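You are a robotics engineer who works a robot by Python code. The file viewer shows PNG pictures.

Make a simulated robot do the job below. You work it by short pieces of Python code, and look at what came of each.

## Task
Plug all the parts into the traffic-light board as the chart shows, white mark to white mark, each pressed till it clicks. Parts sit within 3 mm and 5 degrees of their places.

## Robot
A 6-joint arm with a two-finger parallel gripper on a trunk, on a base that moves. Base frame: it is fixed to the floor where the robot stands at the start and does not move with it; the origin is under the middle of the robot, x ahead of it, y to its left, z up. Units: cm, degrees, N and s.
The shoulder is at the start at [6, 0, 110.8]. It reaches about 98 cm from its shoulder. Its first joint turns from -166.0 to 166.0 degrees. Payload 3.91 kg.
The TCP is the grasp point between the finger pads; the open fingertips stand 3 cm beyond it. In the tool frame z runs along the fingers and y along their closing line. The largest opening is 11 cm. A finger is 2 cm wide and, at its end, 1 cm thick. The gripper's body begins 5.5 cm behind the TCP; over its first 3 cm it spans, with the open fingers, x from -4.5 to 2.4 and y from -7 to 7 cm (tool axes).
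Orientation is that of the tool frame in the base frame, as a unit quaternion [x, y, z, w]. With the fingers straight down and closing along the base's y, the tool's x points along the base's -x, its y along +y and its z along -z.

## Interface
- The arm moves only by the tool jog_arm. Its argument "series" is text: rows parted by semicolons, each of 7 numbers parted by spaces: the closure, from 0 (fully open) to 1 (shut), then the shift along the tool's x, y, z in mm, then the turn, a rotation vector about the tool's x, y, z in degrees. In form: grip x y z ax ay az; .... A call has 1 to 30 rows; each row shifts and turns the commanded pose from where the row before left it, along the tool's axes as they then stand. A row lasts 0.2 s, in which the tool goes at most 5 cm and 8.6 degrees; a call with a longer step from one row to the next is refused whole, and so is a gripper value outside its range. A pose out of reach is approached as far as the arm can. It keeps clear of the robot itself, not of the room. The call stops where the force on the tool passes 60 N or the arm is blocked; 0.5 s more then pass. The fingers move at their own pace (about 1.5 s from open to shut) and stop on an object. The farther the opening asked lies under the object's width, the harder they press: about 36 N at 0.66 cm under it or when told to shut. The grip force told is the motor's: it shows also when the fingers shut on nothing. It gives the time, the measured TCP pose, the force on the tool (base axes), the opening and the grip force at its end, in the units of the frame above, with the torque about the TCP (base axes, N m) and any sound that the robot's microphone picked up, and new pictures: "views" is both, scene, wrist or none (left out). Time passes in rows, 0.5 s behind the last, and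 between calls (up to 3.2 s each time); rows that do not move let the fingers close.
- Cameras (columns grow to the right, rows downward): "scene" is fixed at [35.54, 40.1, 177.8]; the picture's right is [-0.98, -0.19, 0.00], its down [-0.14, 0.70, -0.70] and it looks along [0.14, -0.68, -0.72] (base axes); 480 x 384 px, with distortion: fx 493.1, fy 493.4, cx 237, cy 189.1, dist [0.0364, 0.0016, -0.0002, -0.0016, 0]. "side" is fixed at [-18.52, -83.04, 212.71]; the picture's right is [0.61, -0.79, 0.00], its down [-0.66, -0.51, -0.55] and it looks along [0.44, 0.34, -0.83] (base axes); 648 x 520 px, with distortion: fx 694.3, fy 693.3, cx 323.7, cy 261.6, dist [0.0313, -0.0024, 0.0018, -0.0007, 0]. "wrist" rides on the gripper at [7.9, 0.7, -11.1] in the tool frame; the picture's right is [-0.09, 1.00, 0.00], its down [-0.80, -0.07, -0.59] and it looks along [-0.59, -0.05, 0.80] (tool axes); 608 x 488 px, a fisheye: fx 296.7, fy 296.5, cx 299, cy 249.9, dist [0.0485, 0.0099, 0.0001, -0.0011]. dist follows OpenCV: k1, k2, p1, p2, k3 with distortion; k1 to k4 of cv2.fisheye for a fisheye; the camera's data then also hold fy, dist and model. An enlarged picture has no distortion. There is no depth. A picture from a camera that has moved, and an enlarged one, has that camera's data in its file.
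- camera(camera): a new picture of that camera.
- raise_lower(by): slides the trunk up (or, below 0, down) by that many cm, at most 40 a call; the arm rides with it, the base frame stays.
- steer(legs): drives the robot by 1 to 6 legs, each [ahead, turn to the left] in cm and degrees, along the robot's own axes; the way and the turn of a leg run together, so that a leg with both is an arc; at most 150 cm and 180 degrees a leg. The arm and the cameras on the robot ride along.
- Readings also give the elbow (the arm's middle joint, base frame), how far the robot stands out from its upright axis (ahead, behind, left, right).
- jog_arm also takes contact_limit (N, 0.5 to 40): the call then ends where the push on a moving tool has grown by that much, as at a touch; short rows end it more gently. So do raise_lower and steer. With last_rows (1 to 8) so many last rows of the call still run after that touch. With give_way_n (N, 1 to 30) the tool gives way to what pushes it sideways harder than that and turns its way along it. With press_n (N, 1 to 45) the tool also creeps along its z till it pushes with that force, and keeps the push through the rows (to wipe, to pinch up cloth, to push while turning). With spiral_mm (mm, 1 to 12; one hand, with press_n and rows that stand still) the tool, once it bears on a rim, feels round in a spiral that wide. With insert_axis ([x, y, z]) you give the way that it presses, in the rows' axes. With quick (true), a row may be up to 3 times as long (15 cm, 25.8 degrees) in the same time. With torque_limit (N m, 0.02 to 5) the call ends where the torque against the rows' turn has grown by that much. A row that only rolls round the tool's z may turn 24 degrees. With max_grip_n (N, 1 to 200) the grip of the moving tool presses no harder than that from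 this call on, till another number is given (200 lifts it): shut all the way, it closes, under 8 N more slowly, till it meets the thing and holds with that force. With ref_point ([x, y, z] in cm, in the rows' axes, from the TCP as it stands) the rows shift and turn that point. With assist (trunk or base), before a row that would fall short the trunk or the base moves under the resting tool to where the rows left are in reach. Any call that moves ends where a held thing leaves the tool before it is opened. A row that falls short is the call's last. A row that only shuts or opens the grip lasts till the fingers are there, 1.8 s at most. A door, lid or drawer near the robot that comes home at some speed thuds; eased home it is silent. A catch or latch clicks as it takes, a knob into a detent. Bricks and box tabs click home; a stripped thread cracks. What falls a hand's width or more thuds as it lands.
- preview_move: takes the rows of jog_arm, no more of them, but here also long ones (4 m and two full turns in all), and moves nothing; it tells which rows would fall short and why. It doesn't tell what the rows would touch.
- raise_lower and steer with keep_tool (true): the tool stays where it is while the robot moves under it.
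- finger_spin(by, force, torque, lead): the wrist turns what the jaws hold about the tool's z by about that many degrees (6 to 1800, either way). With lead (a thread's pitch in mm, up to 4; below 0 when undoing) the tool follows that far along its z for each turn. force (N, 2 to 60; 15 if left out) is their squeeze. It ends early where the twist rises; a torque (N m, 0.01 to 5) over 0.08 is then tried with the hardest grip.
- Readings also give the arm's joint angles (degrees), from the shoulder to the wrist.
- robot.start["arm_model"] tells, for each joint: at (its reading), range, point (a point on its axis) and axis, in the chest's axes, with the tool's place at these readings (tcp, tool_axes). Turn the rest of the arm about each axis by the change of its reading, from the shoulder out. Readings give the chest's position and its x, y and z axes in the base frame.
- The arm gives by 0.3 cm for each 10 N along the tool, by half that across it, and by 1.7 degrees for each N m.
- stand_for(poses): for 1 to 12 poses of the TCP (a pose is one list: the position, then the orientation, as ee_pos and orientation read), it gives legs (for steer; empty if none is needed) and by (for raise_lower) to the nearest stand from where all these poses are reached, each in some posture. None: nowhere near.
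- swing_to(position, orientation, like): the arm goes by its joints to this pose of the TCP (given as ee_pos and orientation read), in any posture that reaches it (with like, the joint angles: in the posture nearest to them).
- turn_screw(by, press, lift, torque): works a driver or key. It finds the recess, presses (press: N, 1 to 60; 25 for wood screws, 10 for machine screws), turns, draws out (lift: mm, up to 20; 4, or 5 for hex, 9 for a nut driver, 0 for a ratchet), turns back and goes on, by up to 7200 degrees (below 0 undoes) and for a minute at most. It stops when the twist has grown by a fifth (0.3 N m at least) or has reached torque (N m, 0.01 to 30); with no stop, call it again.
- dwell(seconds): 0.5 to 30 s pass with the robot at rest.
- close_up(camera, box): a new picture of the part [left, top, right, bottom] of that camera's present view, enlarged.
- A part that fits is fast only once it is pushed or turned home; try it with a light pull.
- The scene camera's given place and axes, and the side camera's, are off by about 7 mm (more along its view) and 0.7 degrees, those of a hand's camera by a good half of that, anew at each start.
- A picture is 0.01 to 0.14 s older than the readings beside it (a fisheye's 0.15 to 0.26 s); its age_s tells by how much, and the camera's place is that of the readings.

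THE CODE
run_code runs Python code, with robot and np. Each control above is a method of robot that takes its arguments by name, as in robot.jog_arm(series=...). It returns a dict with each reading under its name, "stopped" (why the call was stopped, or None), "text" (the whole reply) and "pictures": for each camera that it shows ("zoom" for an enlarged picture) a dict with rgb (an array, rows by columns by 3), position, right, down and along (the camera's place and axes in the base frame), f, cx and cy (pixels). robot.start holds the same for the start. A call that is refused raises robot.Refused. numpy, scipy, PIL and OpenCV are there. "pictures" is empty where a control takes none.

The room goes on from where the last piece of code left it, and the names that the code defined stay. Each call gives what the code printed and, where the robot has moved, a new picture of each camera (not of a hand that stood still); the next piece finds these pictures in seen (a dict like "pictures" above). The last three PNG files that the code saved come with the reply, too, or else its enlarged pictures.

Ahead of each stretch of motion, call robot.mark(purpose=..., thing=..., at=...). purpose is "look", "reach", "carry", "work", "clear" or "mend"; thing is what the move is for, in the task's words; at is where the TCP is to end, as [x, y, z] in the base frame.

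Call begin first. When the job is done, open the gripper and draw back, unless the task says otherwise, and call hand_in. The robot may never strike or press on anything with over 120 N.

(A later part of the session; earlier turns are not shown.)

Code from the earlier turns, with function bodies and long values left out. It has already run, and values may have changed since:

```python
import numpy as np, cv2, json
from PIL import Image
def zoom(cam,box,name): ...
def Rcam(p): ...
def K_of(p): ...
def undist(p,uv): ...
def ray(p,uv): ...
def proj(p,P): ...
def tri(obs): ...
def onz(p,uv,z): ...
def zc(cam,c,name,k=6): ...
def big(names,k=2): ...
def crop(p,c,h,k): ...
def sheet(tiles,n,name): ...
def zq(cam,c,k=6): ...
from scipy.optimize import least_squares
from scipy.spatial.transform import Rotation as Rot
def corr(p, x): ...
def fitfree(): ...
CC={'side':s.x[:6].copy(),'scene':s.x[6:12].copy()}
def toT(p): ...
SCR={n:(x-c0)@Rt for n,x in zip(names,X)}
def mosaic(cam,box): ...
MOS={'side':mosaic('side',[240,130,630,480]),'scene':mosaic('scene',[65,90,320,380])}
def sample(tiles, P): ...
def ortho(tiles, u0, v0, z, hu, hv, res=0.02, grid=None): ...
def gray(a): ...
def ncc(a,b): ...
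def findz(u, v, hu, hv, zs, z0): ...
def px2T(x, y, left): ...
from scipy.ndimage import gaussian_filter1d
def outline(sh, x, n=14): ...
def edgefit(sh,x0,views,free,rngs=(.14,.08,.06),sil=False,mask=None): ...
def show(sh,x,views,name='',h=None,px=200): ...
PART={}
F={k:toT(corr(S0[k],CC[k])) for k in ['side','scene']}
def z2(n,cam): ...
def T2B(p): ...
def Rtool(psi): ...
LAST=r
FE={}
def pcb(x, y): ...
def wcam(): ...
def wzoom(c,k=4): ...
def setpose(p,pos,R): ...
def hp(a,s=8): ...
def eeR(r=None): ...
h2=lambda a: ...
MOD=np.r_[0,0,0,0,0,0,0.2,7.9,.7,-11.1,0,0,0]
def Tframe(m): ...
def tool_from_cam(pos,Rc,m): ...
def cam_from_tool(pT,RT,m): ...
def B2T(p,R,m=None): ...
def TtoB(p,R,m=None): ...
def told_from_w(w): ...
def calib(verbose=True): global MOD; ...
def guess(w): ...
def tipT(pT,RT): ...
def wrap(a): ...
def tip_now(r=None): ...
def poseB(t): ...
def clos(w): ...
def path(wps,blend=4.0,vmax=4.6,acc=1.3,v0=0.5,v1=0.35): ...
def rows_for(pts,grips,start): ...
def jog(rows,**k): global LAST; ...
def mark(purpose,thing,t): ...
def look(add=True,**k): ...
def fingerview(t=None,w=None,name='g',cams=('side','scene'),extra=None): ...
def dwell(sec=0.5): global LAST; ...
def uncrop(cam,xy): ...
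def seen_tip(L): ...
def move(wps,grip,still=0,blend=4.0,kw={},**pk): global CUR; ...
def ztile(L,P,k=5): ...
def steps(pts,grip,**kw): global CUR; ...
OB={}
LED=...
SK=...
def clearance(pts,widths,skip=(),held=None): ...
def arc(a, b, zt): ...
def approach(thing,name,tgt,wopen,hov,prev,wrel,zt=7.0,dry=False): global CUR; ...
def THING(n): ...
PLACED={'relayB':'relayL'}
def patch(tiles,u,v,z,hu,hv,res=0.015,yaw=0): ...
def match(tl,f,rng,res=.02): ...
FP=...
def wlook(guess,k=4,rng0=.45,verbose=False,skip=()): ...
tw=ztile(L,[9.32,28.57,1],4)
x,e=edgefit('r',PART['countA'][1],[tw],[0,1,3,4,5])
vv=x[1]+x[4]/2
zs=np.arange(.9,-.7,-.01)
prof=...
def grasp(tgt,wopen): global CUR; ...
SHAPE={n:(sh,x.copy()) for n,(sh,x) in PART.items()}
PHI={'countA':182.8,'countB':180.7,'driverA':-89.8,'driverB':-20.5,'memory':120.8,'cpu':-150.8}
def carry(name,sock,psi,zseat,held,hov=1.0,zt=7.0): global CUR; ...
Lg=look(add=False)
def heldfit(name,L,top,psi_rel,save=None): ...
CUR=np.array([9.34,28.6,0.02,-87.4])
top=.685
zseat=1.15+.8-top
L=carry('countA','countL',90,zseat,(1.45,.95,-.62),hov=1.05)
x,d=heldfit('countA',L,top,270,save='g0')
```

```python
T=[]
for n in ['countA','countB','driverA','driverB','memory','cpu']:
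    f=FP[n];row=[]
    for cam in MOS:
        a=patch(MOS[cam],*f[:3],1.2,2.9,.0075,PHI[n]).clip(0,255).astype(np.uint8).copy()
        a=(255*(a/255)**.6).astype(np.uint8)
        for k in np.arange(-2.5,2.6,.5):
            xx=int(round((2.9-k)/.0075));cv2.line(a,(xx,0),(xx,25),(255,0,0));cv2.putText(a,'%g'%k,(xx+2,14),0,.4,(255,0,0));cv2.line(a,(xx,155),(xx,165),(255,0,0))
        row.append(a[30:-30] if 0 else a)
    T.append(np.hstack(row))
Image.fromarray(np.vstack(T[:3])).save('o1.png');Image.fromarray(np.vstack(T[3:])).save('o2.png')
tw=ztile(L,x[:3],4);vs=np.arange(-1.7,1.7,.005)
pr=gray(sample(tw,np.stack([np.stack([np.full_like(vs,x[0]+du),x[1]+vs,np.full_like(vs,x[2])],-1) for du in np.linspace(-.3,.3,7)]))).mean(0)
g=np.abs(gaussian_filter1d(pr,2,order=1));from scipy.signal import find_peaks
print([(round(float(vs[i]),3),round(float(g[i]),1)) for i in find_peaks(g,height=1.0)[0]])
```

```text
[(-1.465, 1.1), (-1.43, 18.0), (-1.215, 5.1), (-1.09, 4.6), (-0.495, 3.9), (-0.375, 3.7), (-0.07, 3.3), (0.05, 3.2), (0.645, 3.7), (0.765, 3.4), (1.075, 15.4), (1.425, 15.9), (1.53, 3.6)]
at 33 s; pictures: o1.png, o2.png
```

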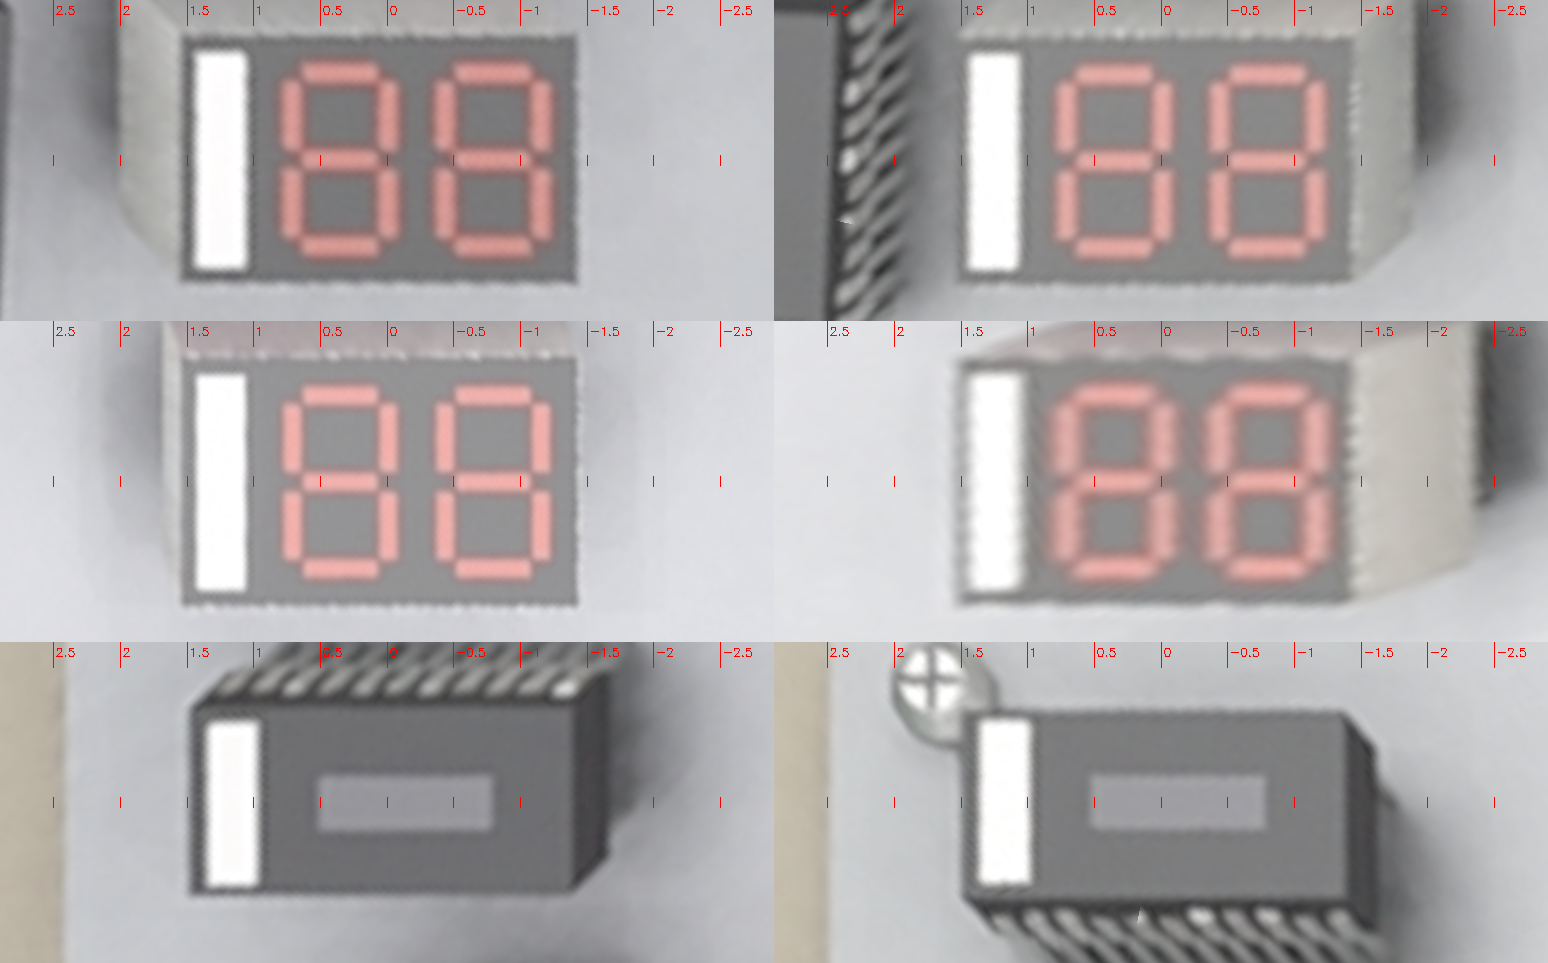

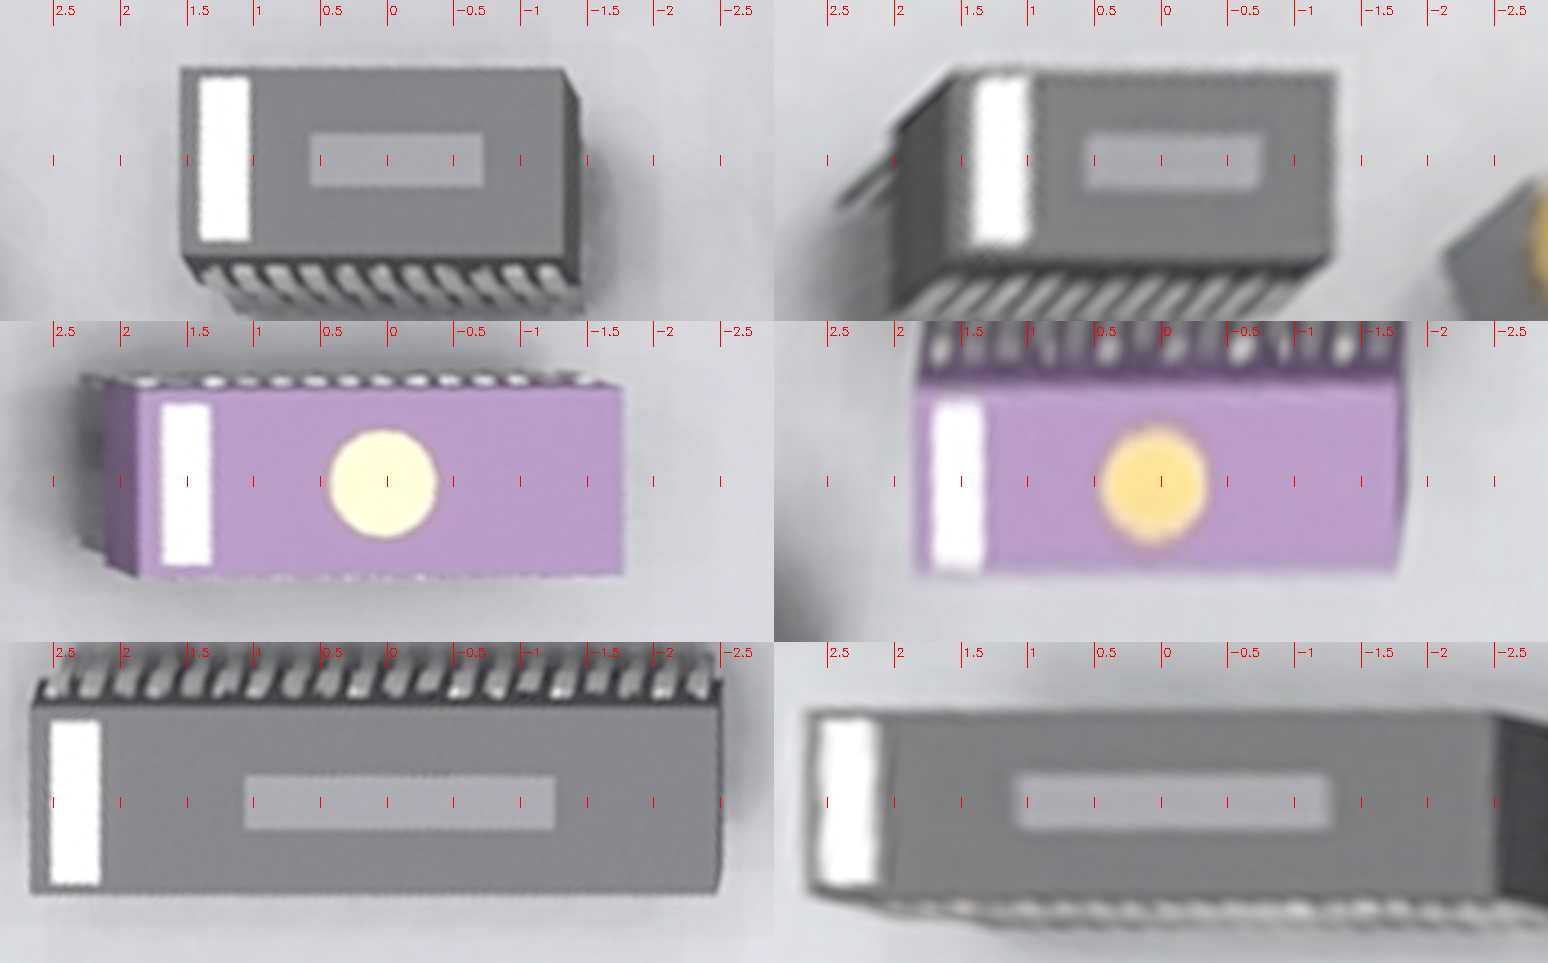

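```python
for n,(al,ac,Ln) in {'countA':(.055,0,2.97),'countB':(.055,0,2.97),'driverA':(.045,0,2.87),'driverB':(.12,-.015,2.87),'memory':(.04,0,3.63),'cpu':(.09,.02,5.16)}.items():
    d_=Rot.from_euler('z',PHI[n],degrees=True).apply([ac,al,0]);f=list(FP[n]);f[0]+=d_[0];f[1]+=d_[1];FP[n]=tuple(f)
    SHAPE[n]=('r',np.array([f[0],f[1],f[2],PHI[n],Ln,1.86 if n[:5]=='count' else 1.41]));OB[n]=[f[0],f[1],f[2],PHI[n],Ln,1.86 if n[:5]=='count' else 1.6];print(n,np.array(f[:2]))
x,d=heldfit('countA',L,top,270)
def seat(name,sock,x,psi,zseat,limit=8,over=.55,dyaw=None):
    global CUR
    a=CUR.copy();a[:2]+=np.array(SK[sock])-x[:2];a[3]=psi if dyaw is None else CUR[3]+dyaw
    mark('work',THING(name),[a[0],a[1],zseat,a[3]])
    zs=np.arange(a[2]-.15,zseat-over-.1,-.2);r=steps([np.array([a[0],a[1],z,a[3]]) for z in zs],1.0,contact_limit=limit)
    CUR=np.array([a[0],a[1],zseat,a[3]]);return r.get('heard')
def pull(name,sock,zseat):
    global CUR
    f0=LAST['force'][2];dz=np.clip((f0+4)*.25,.5,3.5)
    r=jog('1 0 0 %.2f 0 0 0; 1 0 0 0 0 0 0; 1 0 0 0 0 0 0'%-dz)
    L=look(skip=(name,),add=False);ok=r['force'][2]<-2 and abs(L['tip'][2]-zseat)<.08
    print('HOLDS' if ok else 'CHECK','tip z %.2f for %.2f'%(L['tip'][2],zseat));CUR=L['tip']+[0,0,-r['force'][2]*.02,0];return ok,L
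def done(name,sock,topz):
    PLACED[name]=sock;o=OB[name];OB[name]=[*SK[sock],topz,0,o[4],o[5]]
h=seat('countA','countL',x,90,zseat)
if h:
    ok,L=pull('countA','countL',zseat);fv=fingerview(L['tip'])
```

```text
countA [ 9.32 28.52]
countB [ -4.45 -26.33]
driverA [ 9.94 25.2 ]
driverB [  4.63 -37.7 ]
memory [  6.52 -33.06]
cpu [ -9.03 -35.52]
held at [  8.02   5.2    3.   359.89   2.97   1.86] off the pads by [ 0.11 -0.01] print ncc 0.97 dyaw 0.0
t=35.0 tip [ 8.12  4.96  1.38 90.12] F [-3.5, -0.4, 0.5] M [0.09, 0.05, 0.02] w 1.79 g 36.4 {'stopped': "stopped in row 8: the force on the tool changed by as much as was asked; the commanded pose now lies on the row's line, as far along as the tool got", "joints allow a turn about the tool's z of": [250.0, -80.0], 'heard': 'snap', 'stopped in row 8': "the force on the tool changed by as much as was asked; the commanded pose now lies on the row's line, as far along as the tool got"}
t=35.7 tip [ 8.12  4.95  1.38 90.12] F [-2.7, 1.0, -1.3] M [0.16, 0.07, -0.01] w 1.79 g 35.7 {'mean force': [-3.22, 2.1, -1.1], "joints allow a turn about the tool's z of": [250.0, -80.0]}
seen tip [ 7.96  4.9   1.33 90.15] lean [-0.2   0.07] n 9 | by camera reading [8.01 4.77 1.36]
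CHECK tip z 1.33 for 1.26
at 36 s; pictures: scene, wrist, side, g.png
```

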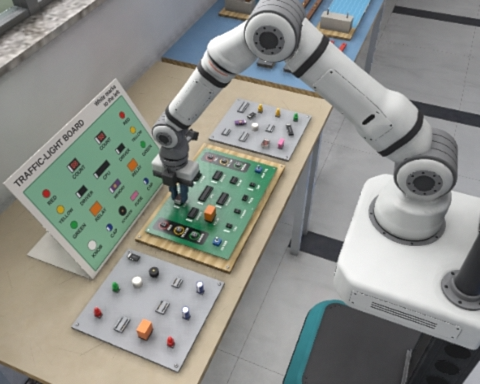

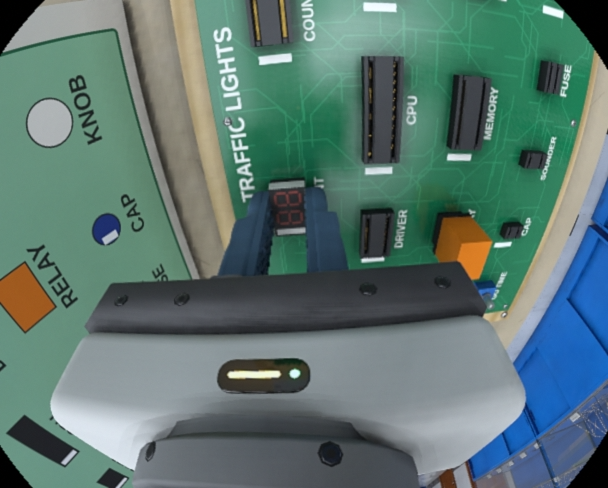

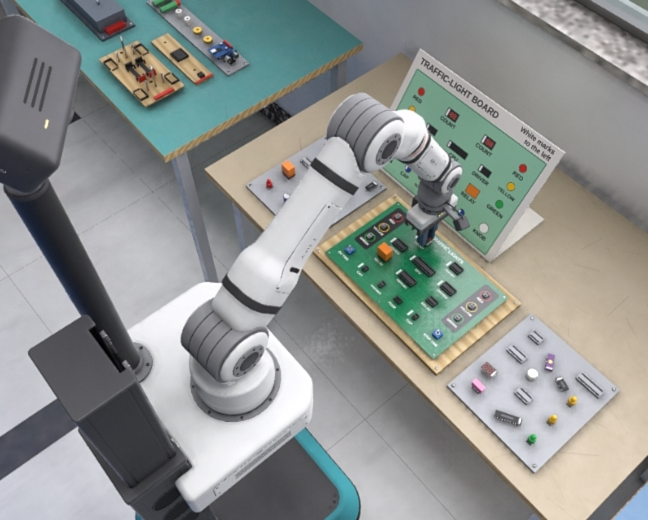

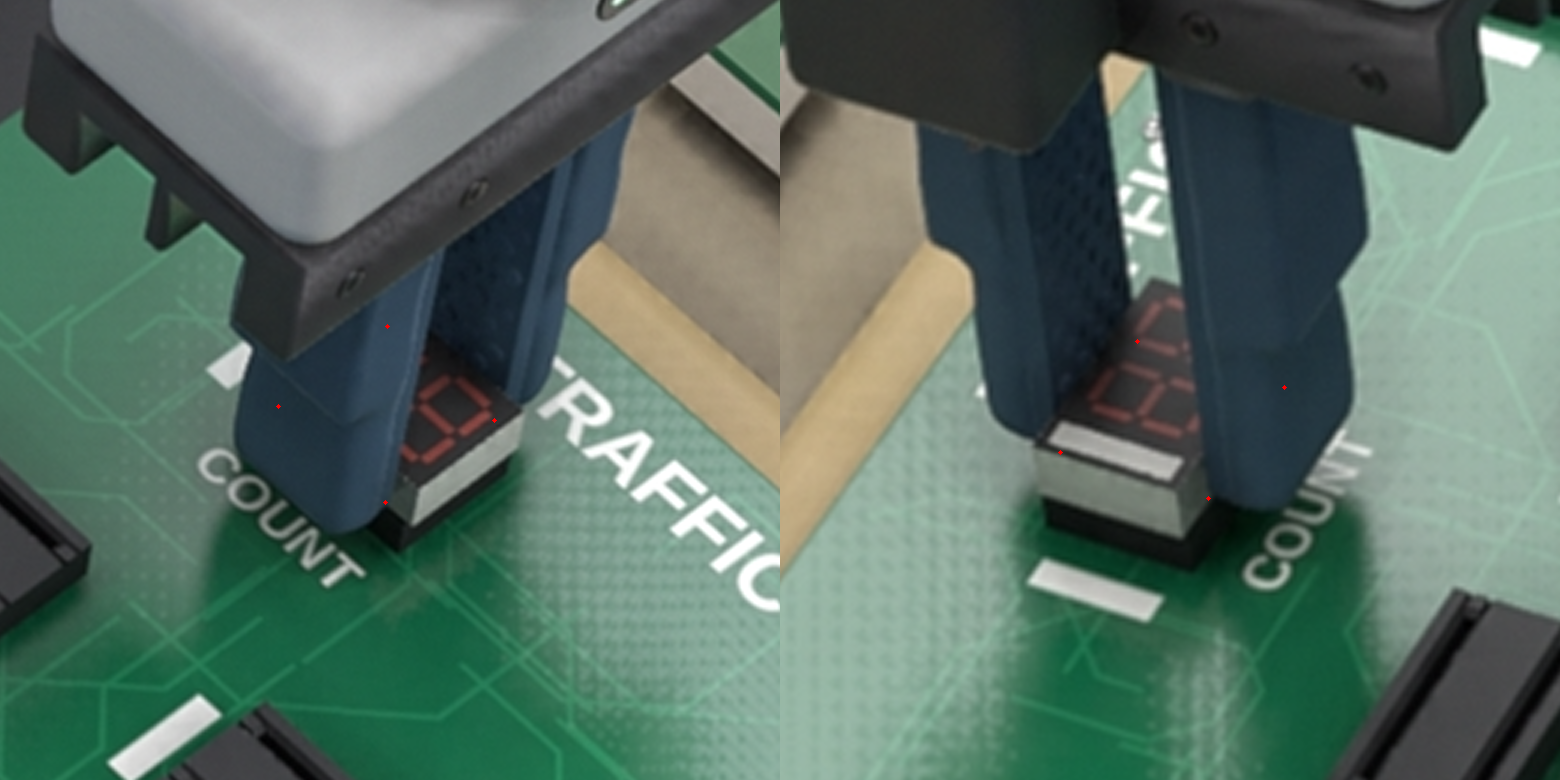

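```python
jog('1 0 0 -1.0 0 0 0; 1 0 0 0 0 0 0; 1 0 0 0 0 0 0')
L=look(skip=('countA',),add=False)
```

```text
t=36.4 tip [ 8.12  4.95  1.38 90.12] F [-2.9, 1.1, -3.8] M [0.1, 0.06, 0.0] w 1.79 g 36.3 {'mean force': [-3.11, 1.39, -3.2], "joints allow a turn about the tool's z of": [250.0, -80.0]}
seen tip [ 7.96  4.9   1.33 90.15] lean [-0.21  0.06] n 9 | by camera reading [8.   4.77 1.36]
at 36 s; pictures: scene, wrist, side, 307_zoom.png, 308_zoom.png, 309_zoom.png
```

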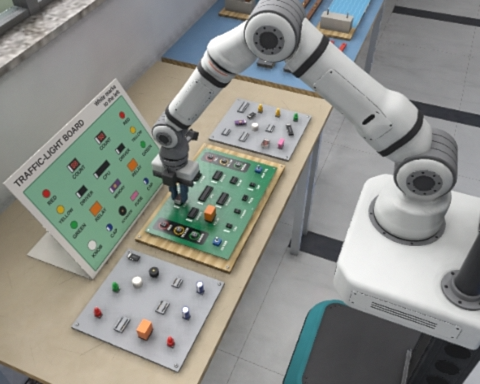

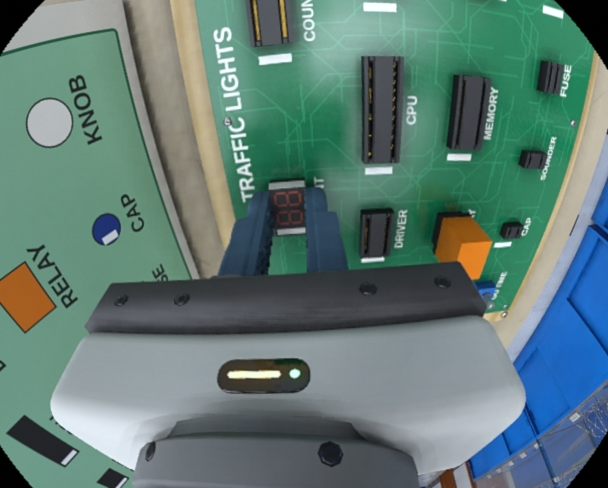

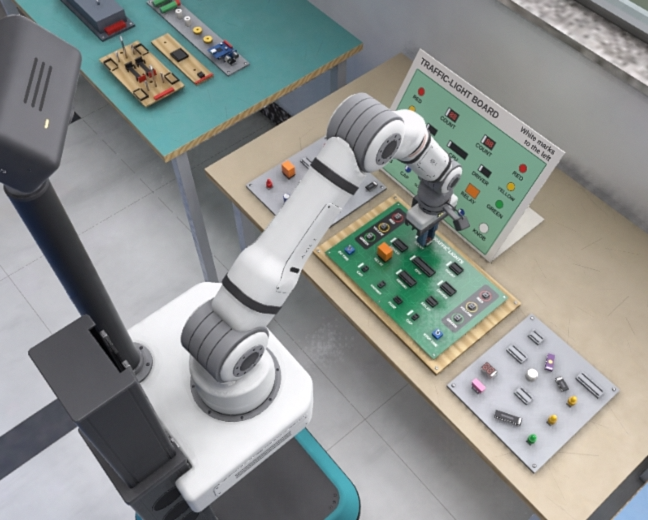

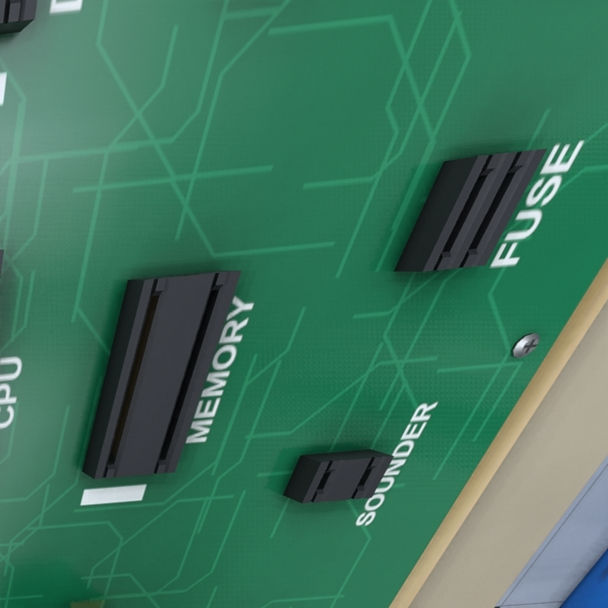

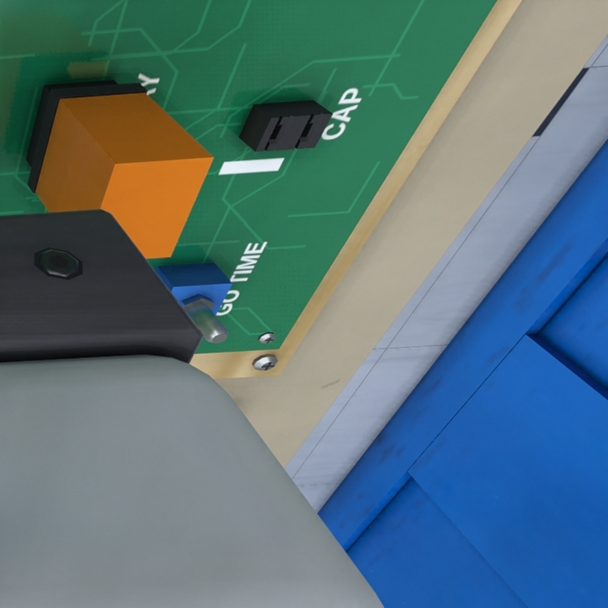

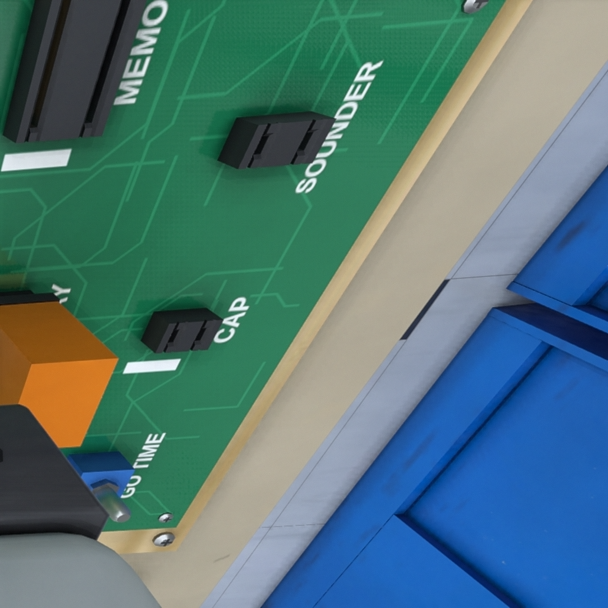

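```python
def pull(name,sock,zseat):
    global CUR
    f0=LAST['force'][2];dz=np.clip((f0+4.5)*.4,.6,4.5)
    r=jog('1 0 0 %.2f 0 0 0; 1 0 0 0 0 0 0; 1 0 0 0 0 0 0'%-dz)
    L=look(skip=(name,),add=False);ok=r['force'][2]<-2 and abs(L['tip'][2]-zseat)<.1
    print('HOLDS' if ok else 'CHECK','tip z %.2f for %.2f'%(L['tip'][2],zseat));CUR=L['tip']+[0,0,-r['force'][2]*.03,0];return ok,L
def jog(rows,**k):
    global LAST
    LAST=robot.jog_arm(series='; '.join(rows) if isinstance(rows,list) else rows,**k)
    ex={a:(b[:40] if a=='stopped' and 'as much as was asked' in b else b) for a,b in LAST.items() if a not in ('text','pictures','ee_pos','orientation','force','moment','gripper_width','grasp_force','joint angles','elbow','trunk travel left (down, up)','robot x, y, heading','stands out','chest position','chest axes','clock') and b is not None and not a.startswith('stopped in') and not a.startswith('joints allow')}
    print('t=%.1f tip'%LAST['clock'],tip_now(),'F',LAST['force'],'M',LAST['moment'],'w',LAST['gripper_width'],'g',LAST['grasp_force'],ex)
    return LAST
def fresh(P,cams=('side','scene')): return [toT(corr(zq(c,proj(F[c],P)[0]),CC[c])) for c in cams]
done('countA','countL',1.95);CUR=L['tip']+[0.03,0,.12,0]
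tgt=[9.94,25.2,0.02,0.2]
L=approach('driver chip','driverA',tgt,2.5,1.5,'countA',2.7,zt=6.5)
tw=ztile(L,[9.94,25.2,.6],5);Image.fromarray(cv2.resize(tw['rgb'],None,fx=1.5,fy=1.5,interpolation=cv2.INTER_CUBIC)).save('g_w.png')
zs=np.arange(.6,-.6,-.005);pr=gray(sample(tw,np.stack([np.stack([np.full_like(zs,9.94-1.435),np.full_like(zs,25.2+dv),zs],-1) for dv in np.linspace(-.4,.4,9)]))).mean(0)
g=np.abs(gaussian_filter1d(pr,3,order=1));print('end face',[(round(float(zs[i]),3),round(float(g[i]),1)) for i in find_peaks(g,height=.3)[0]])
V=fresh([8,5,1.95]);print([(round(z,2),round(ncc(*[gray(patch(v,8,5,z,.85,1.4)) for v in V]),2)) for z in np.arange(1.89,2.05,.02)])
Image.fromarray(show('r',np.array([8,5,1.95,0,2.97,1.86]),V,px=300)).save('o1.png')
```

```text
clearance (1.86, 's_driverL', array([ 8. ,  4.9,  1.4, 90.2])) rows 16
t=37.6 tip [ 8.15  4.95  1.35 90.12] F [-0.6, -0.7, 0.3] M [-0.02, -0.01, 0.06] w 2.65 g 0.0 {'mean force': [-0.29, 0.03, 0.05]}
t=41.3 tip [10.02 25.25  1.43  0.06] F [-0.1, -0.5, -0.5] M [-0.03, 0.01, 0.01] w 2.47 g 0.0 {'mean force': [-0.03, -0.11, -0.02]}
seen tip [10.02 25.06  1.6   0.11] lean [-0.2 -0.2] n 9 | by camera reading [10.02 25.    1.47]
miss [ 0.08 -0.14  0.1  -0.09]
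end face []
[(np.float64(1.89), 0.3), (np.float64(1.91), 0.38), (np.float64(1.93), 0.47), (np.float64(1.95), 0.57), (np.float64(1.97), 0.69), (np.float64(1.99), 0.81), (np.float64(2.01), 0.91), (np.float64(2.03), 0.98)]
at 41 s; pictures: scene, wrist, side, g_w.png, o1.png
```

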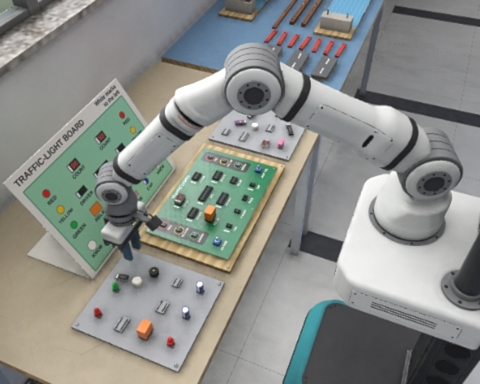

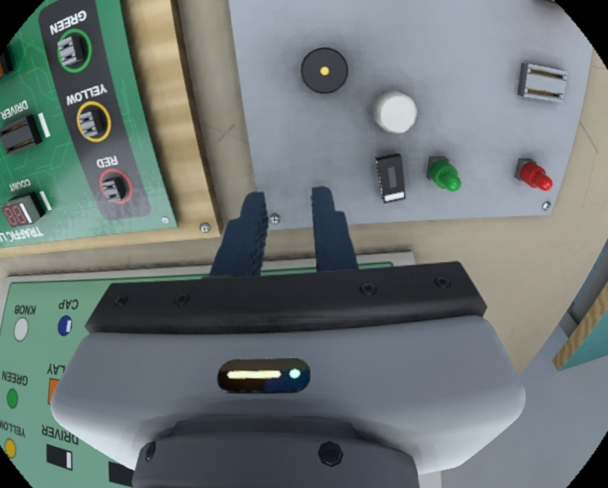

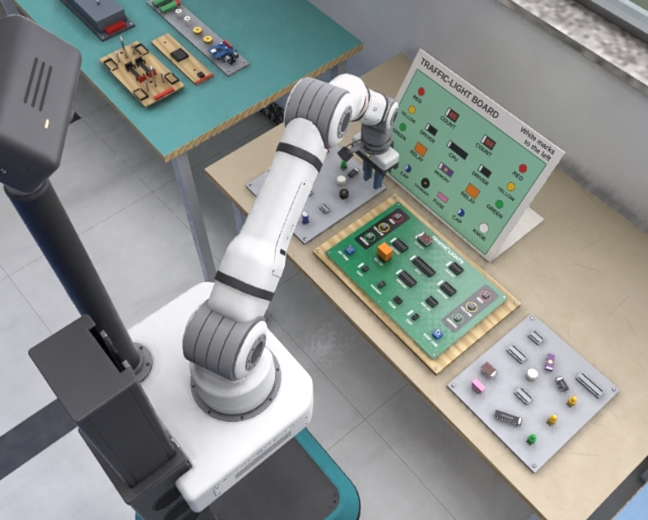

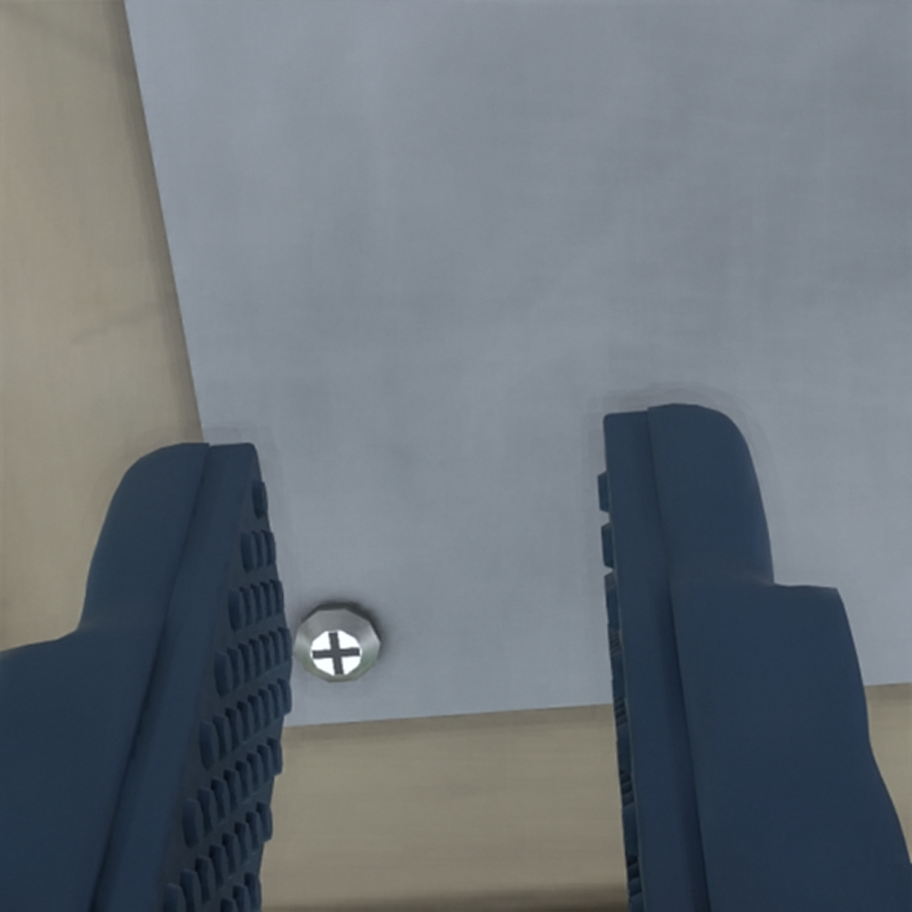

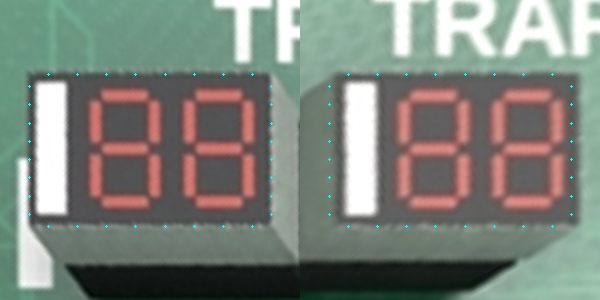

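```python
def newmos(boxes={'side':[240,130,630,480],'scene':[65,90,320,380]}): return {c:mosaic(c,b) for c,b in boxes.items()}
M2=newmos()
Image.fromarray(np.hstack([ortho(M2[c],0,34.4,0.4,13.5,11.5,0.028,2) for c in M2])).save('o1.png')
Image.fromarray(np.hstack([ortho(M2[c],0,-34.4,0.0,13.5,11.5,0.028,2) for c in M2])).save('o2.png')
tw=ztile(L,[9.3,31,.4],4);Image.fromarray(ortho([tw],9,31,.4,3,4,.008,1)).save('g_w.png')
```

```text
at 41 s; pictures: o1.png, o2.png, g_w.png
```

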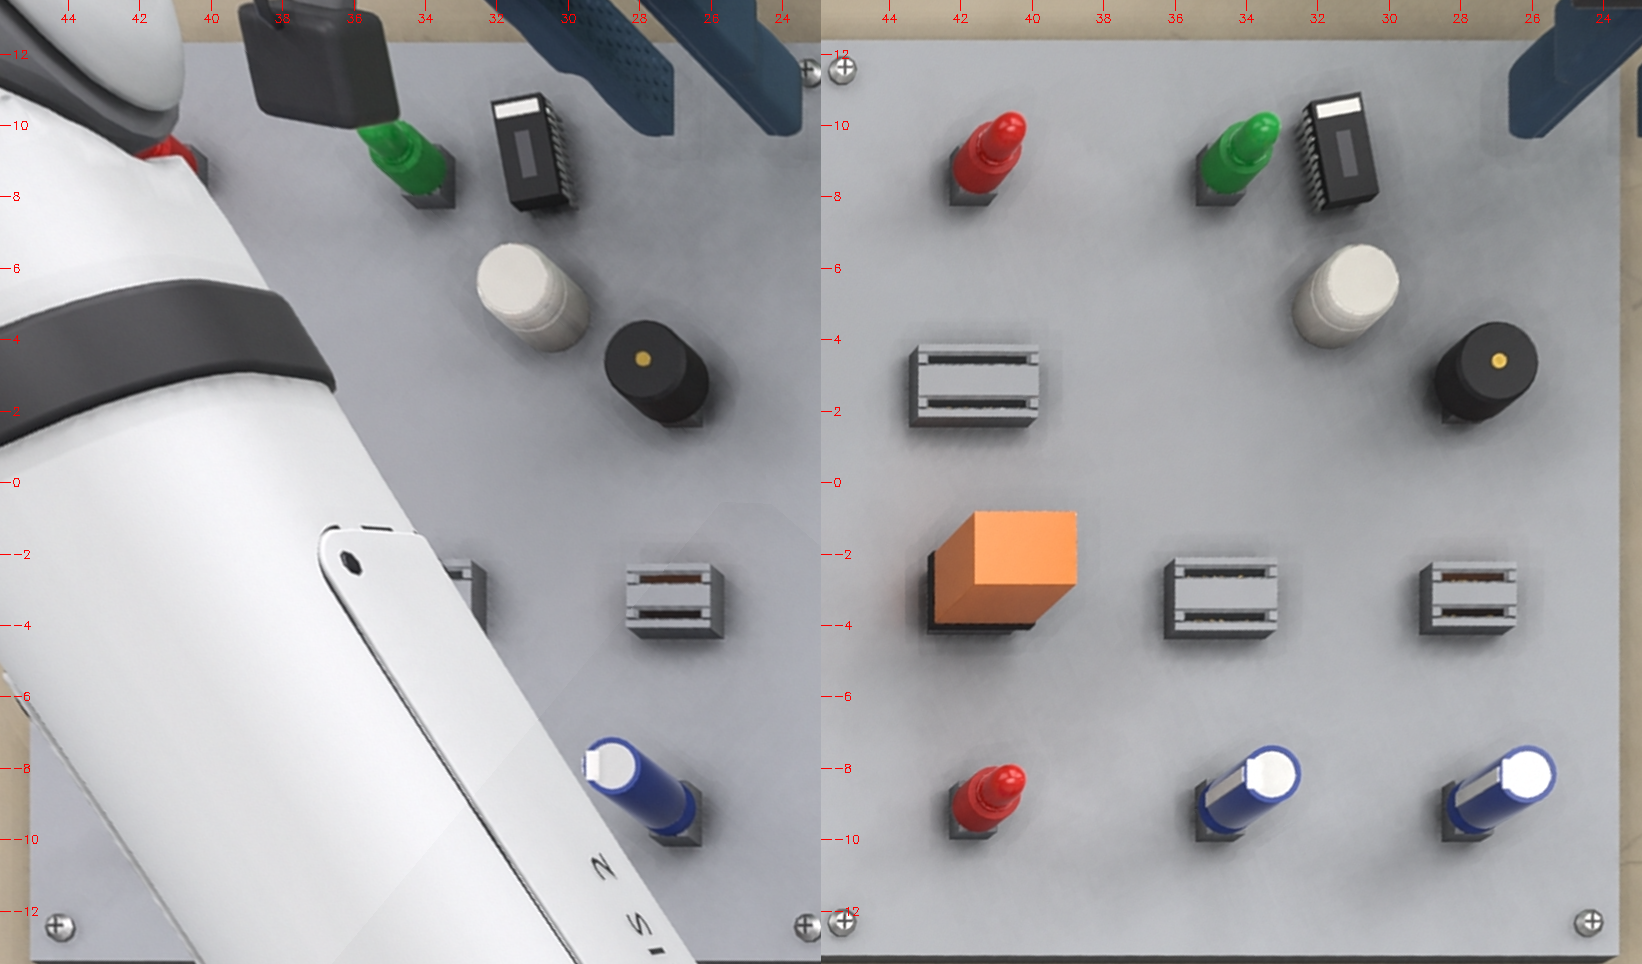

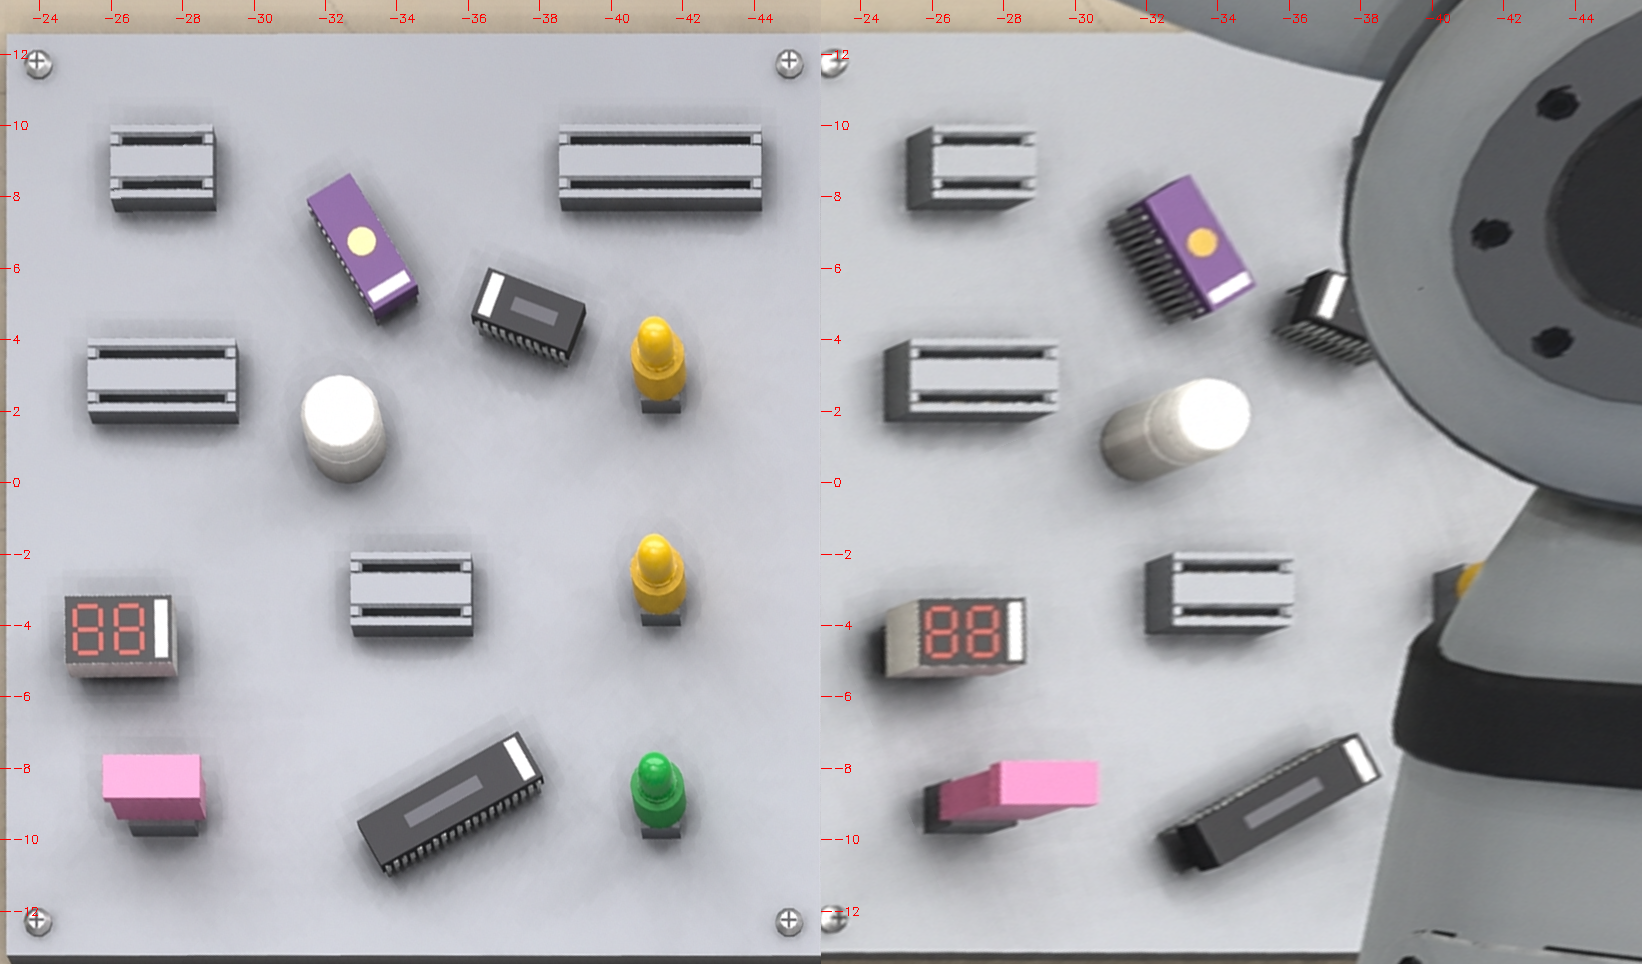

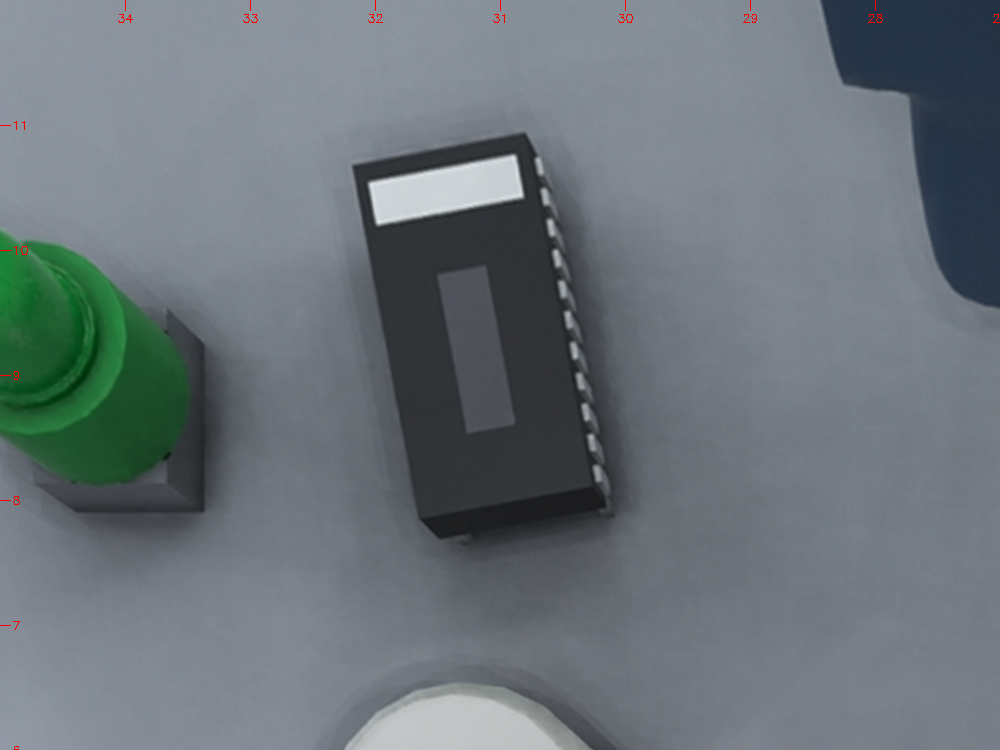

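```python
TPL={n:tuple(f) for n,f in FP.items()};PHI0=dict(PHI)
def match(tl,f,rng,res=.02,tpl=None):
    u,v,z,hu,hv=f[:5];yw=f[5] if len(f)>5 else 0;n=int(rng/res);tpl=tpl or f
    b=gray(patch(tl,u,v,z,hu+n*res,hv+n*res,res,yw))
    a=gray(patch(MOS['side'],*tpl[:3],hu,hv,res,tpl[5] if len(tpl)>5 else 0))
    m=cv2.matchTemplate(cv2.GaussianBlur(b,(0,0),1.3),cv2.GaussianBlur(a,(0,0),.8),cv2.TM_CCOEFF_NORMED)
    i,j=np.unravel_index(m.argmax(),m.shape)
    if not(0<i<m.shape[0]-1 and 0<j<m.shape[1]-1): return None,0
    di=.5*(m[i-1,j]-m[i+1,j])/(m[i-1,j]-2*m[i,j]+m[i+1,j]);dj=.5*(m[i,j-1]-m[i,j+1])/(m[i,j-1]-2*m[i,j]+m[i,j+1])
    A,B=-(i+di-n)*res,-(j+dj-n)*res;c,s_=np.cos(np.radians(yw)),np.sin(np.radians(yw))
    return np.array([u+c*A-s_*B,v+s_*A+c*B,z]),float(m[i,j])
def findprint(name,tw,P,phi,rng=.4,span=2):
    f=TPL[name];B=[]
    for dy in np.arange(-span,span+.1,.5):
        Q,sc=match([tw],(P[0],P[1],P[2],f[3]-.08,f[4]-.03,phi+dy+(f[5] if len(f)>5 else 0)-PHI0.get(name,0)),rng,tpl=f);B.append((sc,phi+dy,Q))
    return max(B,key=lambda b:b[0])
FP.pop('driverA')
print(findprint('driverA',tw,[9.39,31.22,.4],-79.3))
OB['driverA']=[9.39,31.22,.4,-79.3,2.87,1.6];OB['countA'][2]=2.05
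def clearance(pts,widths,skip=(),held=None):
    best=(9,None,None);pts=np.array(pts);n=len(pts);ti=np.linspace(0,n-1,4*n)
    for t in ti:
        q=np.array([np.interp(t,range(n),pts[:,j]) for j in range(4)]);w=np.interp(t,range(n),widths)/2
        P=[(x,sg*(w+y),z) for sg in(1,-1) for x in np.linspace(-1,1,5) for y,z in((0,0),(.5,0),(1,0),(1.55,2.4))]
        if held: P+=[(x,y,held[2]) for x in np.linspace(-held[0],held[0],7) for y in np.linspace(-held[1],held[1],3)]
        P=np.array(P)@Rot.from_euler('z',q[3],degrees=True).as_matrix().T+q[:3]
        for k,o in OB.items():
            if k in skip or np.hypot(o[0]-q[0],o[1]-q[1])>9: continue
            d=(P-[o[0],o[1],0])@Rot.from_euler('z',o[3],degrees=True).as_matrix()
            if k in LED:
                rr=np.hypot(d[:,0],d[:,1]);c=min(np.hypot(np.maximum(rr-r_,0),np.maximum(d[:,2]-z_,0)).min() for r_,z_ in((.75,o[2]-1.2),(.5,o[2])))
            elif k[:3] in('kno','cap','sou'): c=np.hypot(np.maximum(np.hypot(d[:,0],d[:,1])-o[4]/2-.05,0),np.maximum(d[:,2]-o[2],0)).min()
            else:
                e=np.c_[np.abs(d[:,0])-o[5]/2,np.abs(d[:,1])-o[4]/2,d[:,2]-o[2]];c=(np.linalg.norm(np.maximum(e,0),axis=1)+np.minimum(e.max(1),0)).min()
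            if c<best[0]: best=(round(float(c),2),k,np.round(q,1))
    return best
tgt=np.array([9.39,31.2,0.02,10.7]);h=tgt+[0,-.08,1.4,0]
pts=path([CUR,[9.7,28.2,2.4,5],h],blend=3,acc=.8)
print(clearance(np.r_[[CUR],pts,[tgt]],[2.2]*(len(pts)+2),skip=('driverA',)))
mark('reach','driver chip',tgt)
move([[9.7,28.2,2.4,5],h],clos(2.15),still=2,blend=3,acc=.8)
L=look();CUR=L['tip'].copy()
tw=ztile(L,[9.39,31.2,.6],5);Image.fromarray(cv2.resize(tw['rgb'],None,fx=1.5,fy=1.5,interpolation=cv2.INTER_CUBIC)).save('g_w.png')
sc,phi,Q=findprint('driverA',tw,[9.39,31.22,.4],-79.3);print(sc,phi,Q)
def endface(tw,Q,phi,Ln,sg):
    R_=Rot.from_euler('z',phi,degrees=True);zs=np.arange(.6,-.6,-.005)
    pr=gray(sample(tw,np.stack([np.c_[np.tile((Q+R_.apply([dv,sg*Ln/2,0]))[:2],(len(zs),1)),zs] for dv in np.linspace(-.4,.4,9)]))).mean(0)
    g=np.abs(gaussian_filter1d(pr,3,order=1));print('end face',[(round(float(zs[i]),3),round(float(g[i]),1)) for i in find_peaks(g,height=.3)[0]])
endface(tw,Q,phi,2.87,-1)
```

```text
(0.995621919631958, np.float64(-79.3), array([ 9.39, 31.22,  0.4 ]))
(0.1, 'greenA', array([ 9.4, 31.2,  0. , 10.7]))
t=43.0 tip [ 9.53 31.21  1.36 10.74] F [0.3, 0.1, -0.4] M [-0.01, -0.01, 0.0] w 2.17 g 0.0 {'mean force': [0.28, -0.19, -0.23]}
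seen tip [ 9.37 31.14  1.41 10.55] lean [ 0.07 -0.32] n 7 | by camera reading [ 9.4  31.1   1.41]
0.9840850830078125 -79.8 [ 9.38 31.22  0.4 ]
end face [(0.41, 1.5), (-0.09, 0.8), (-0.405, 1.0), (-0.565, 0.6)]
at 43 s; pictures: scene, wrist, side, g_w.png
```

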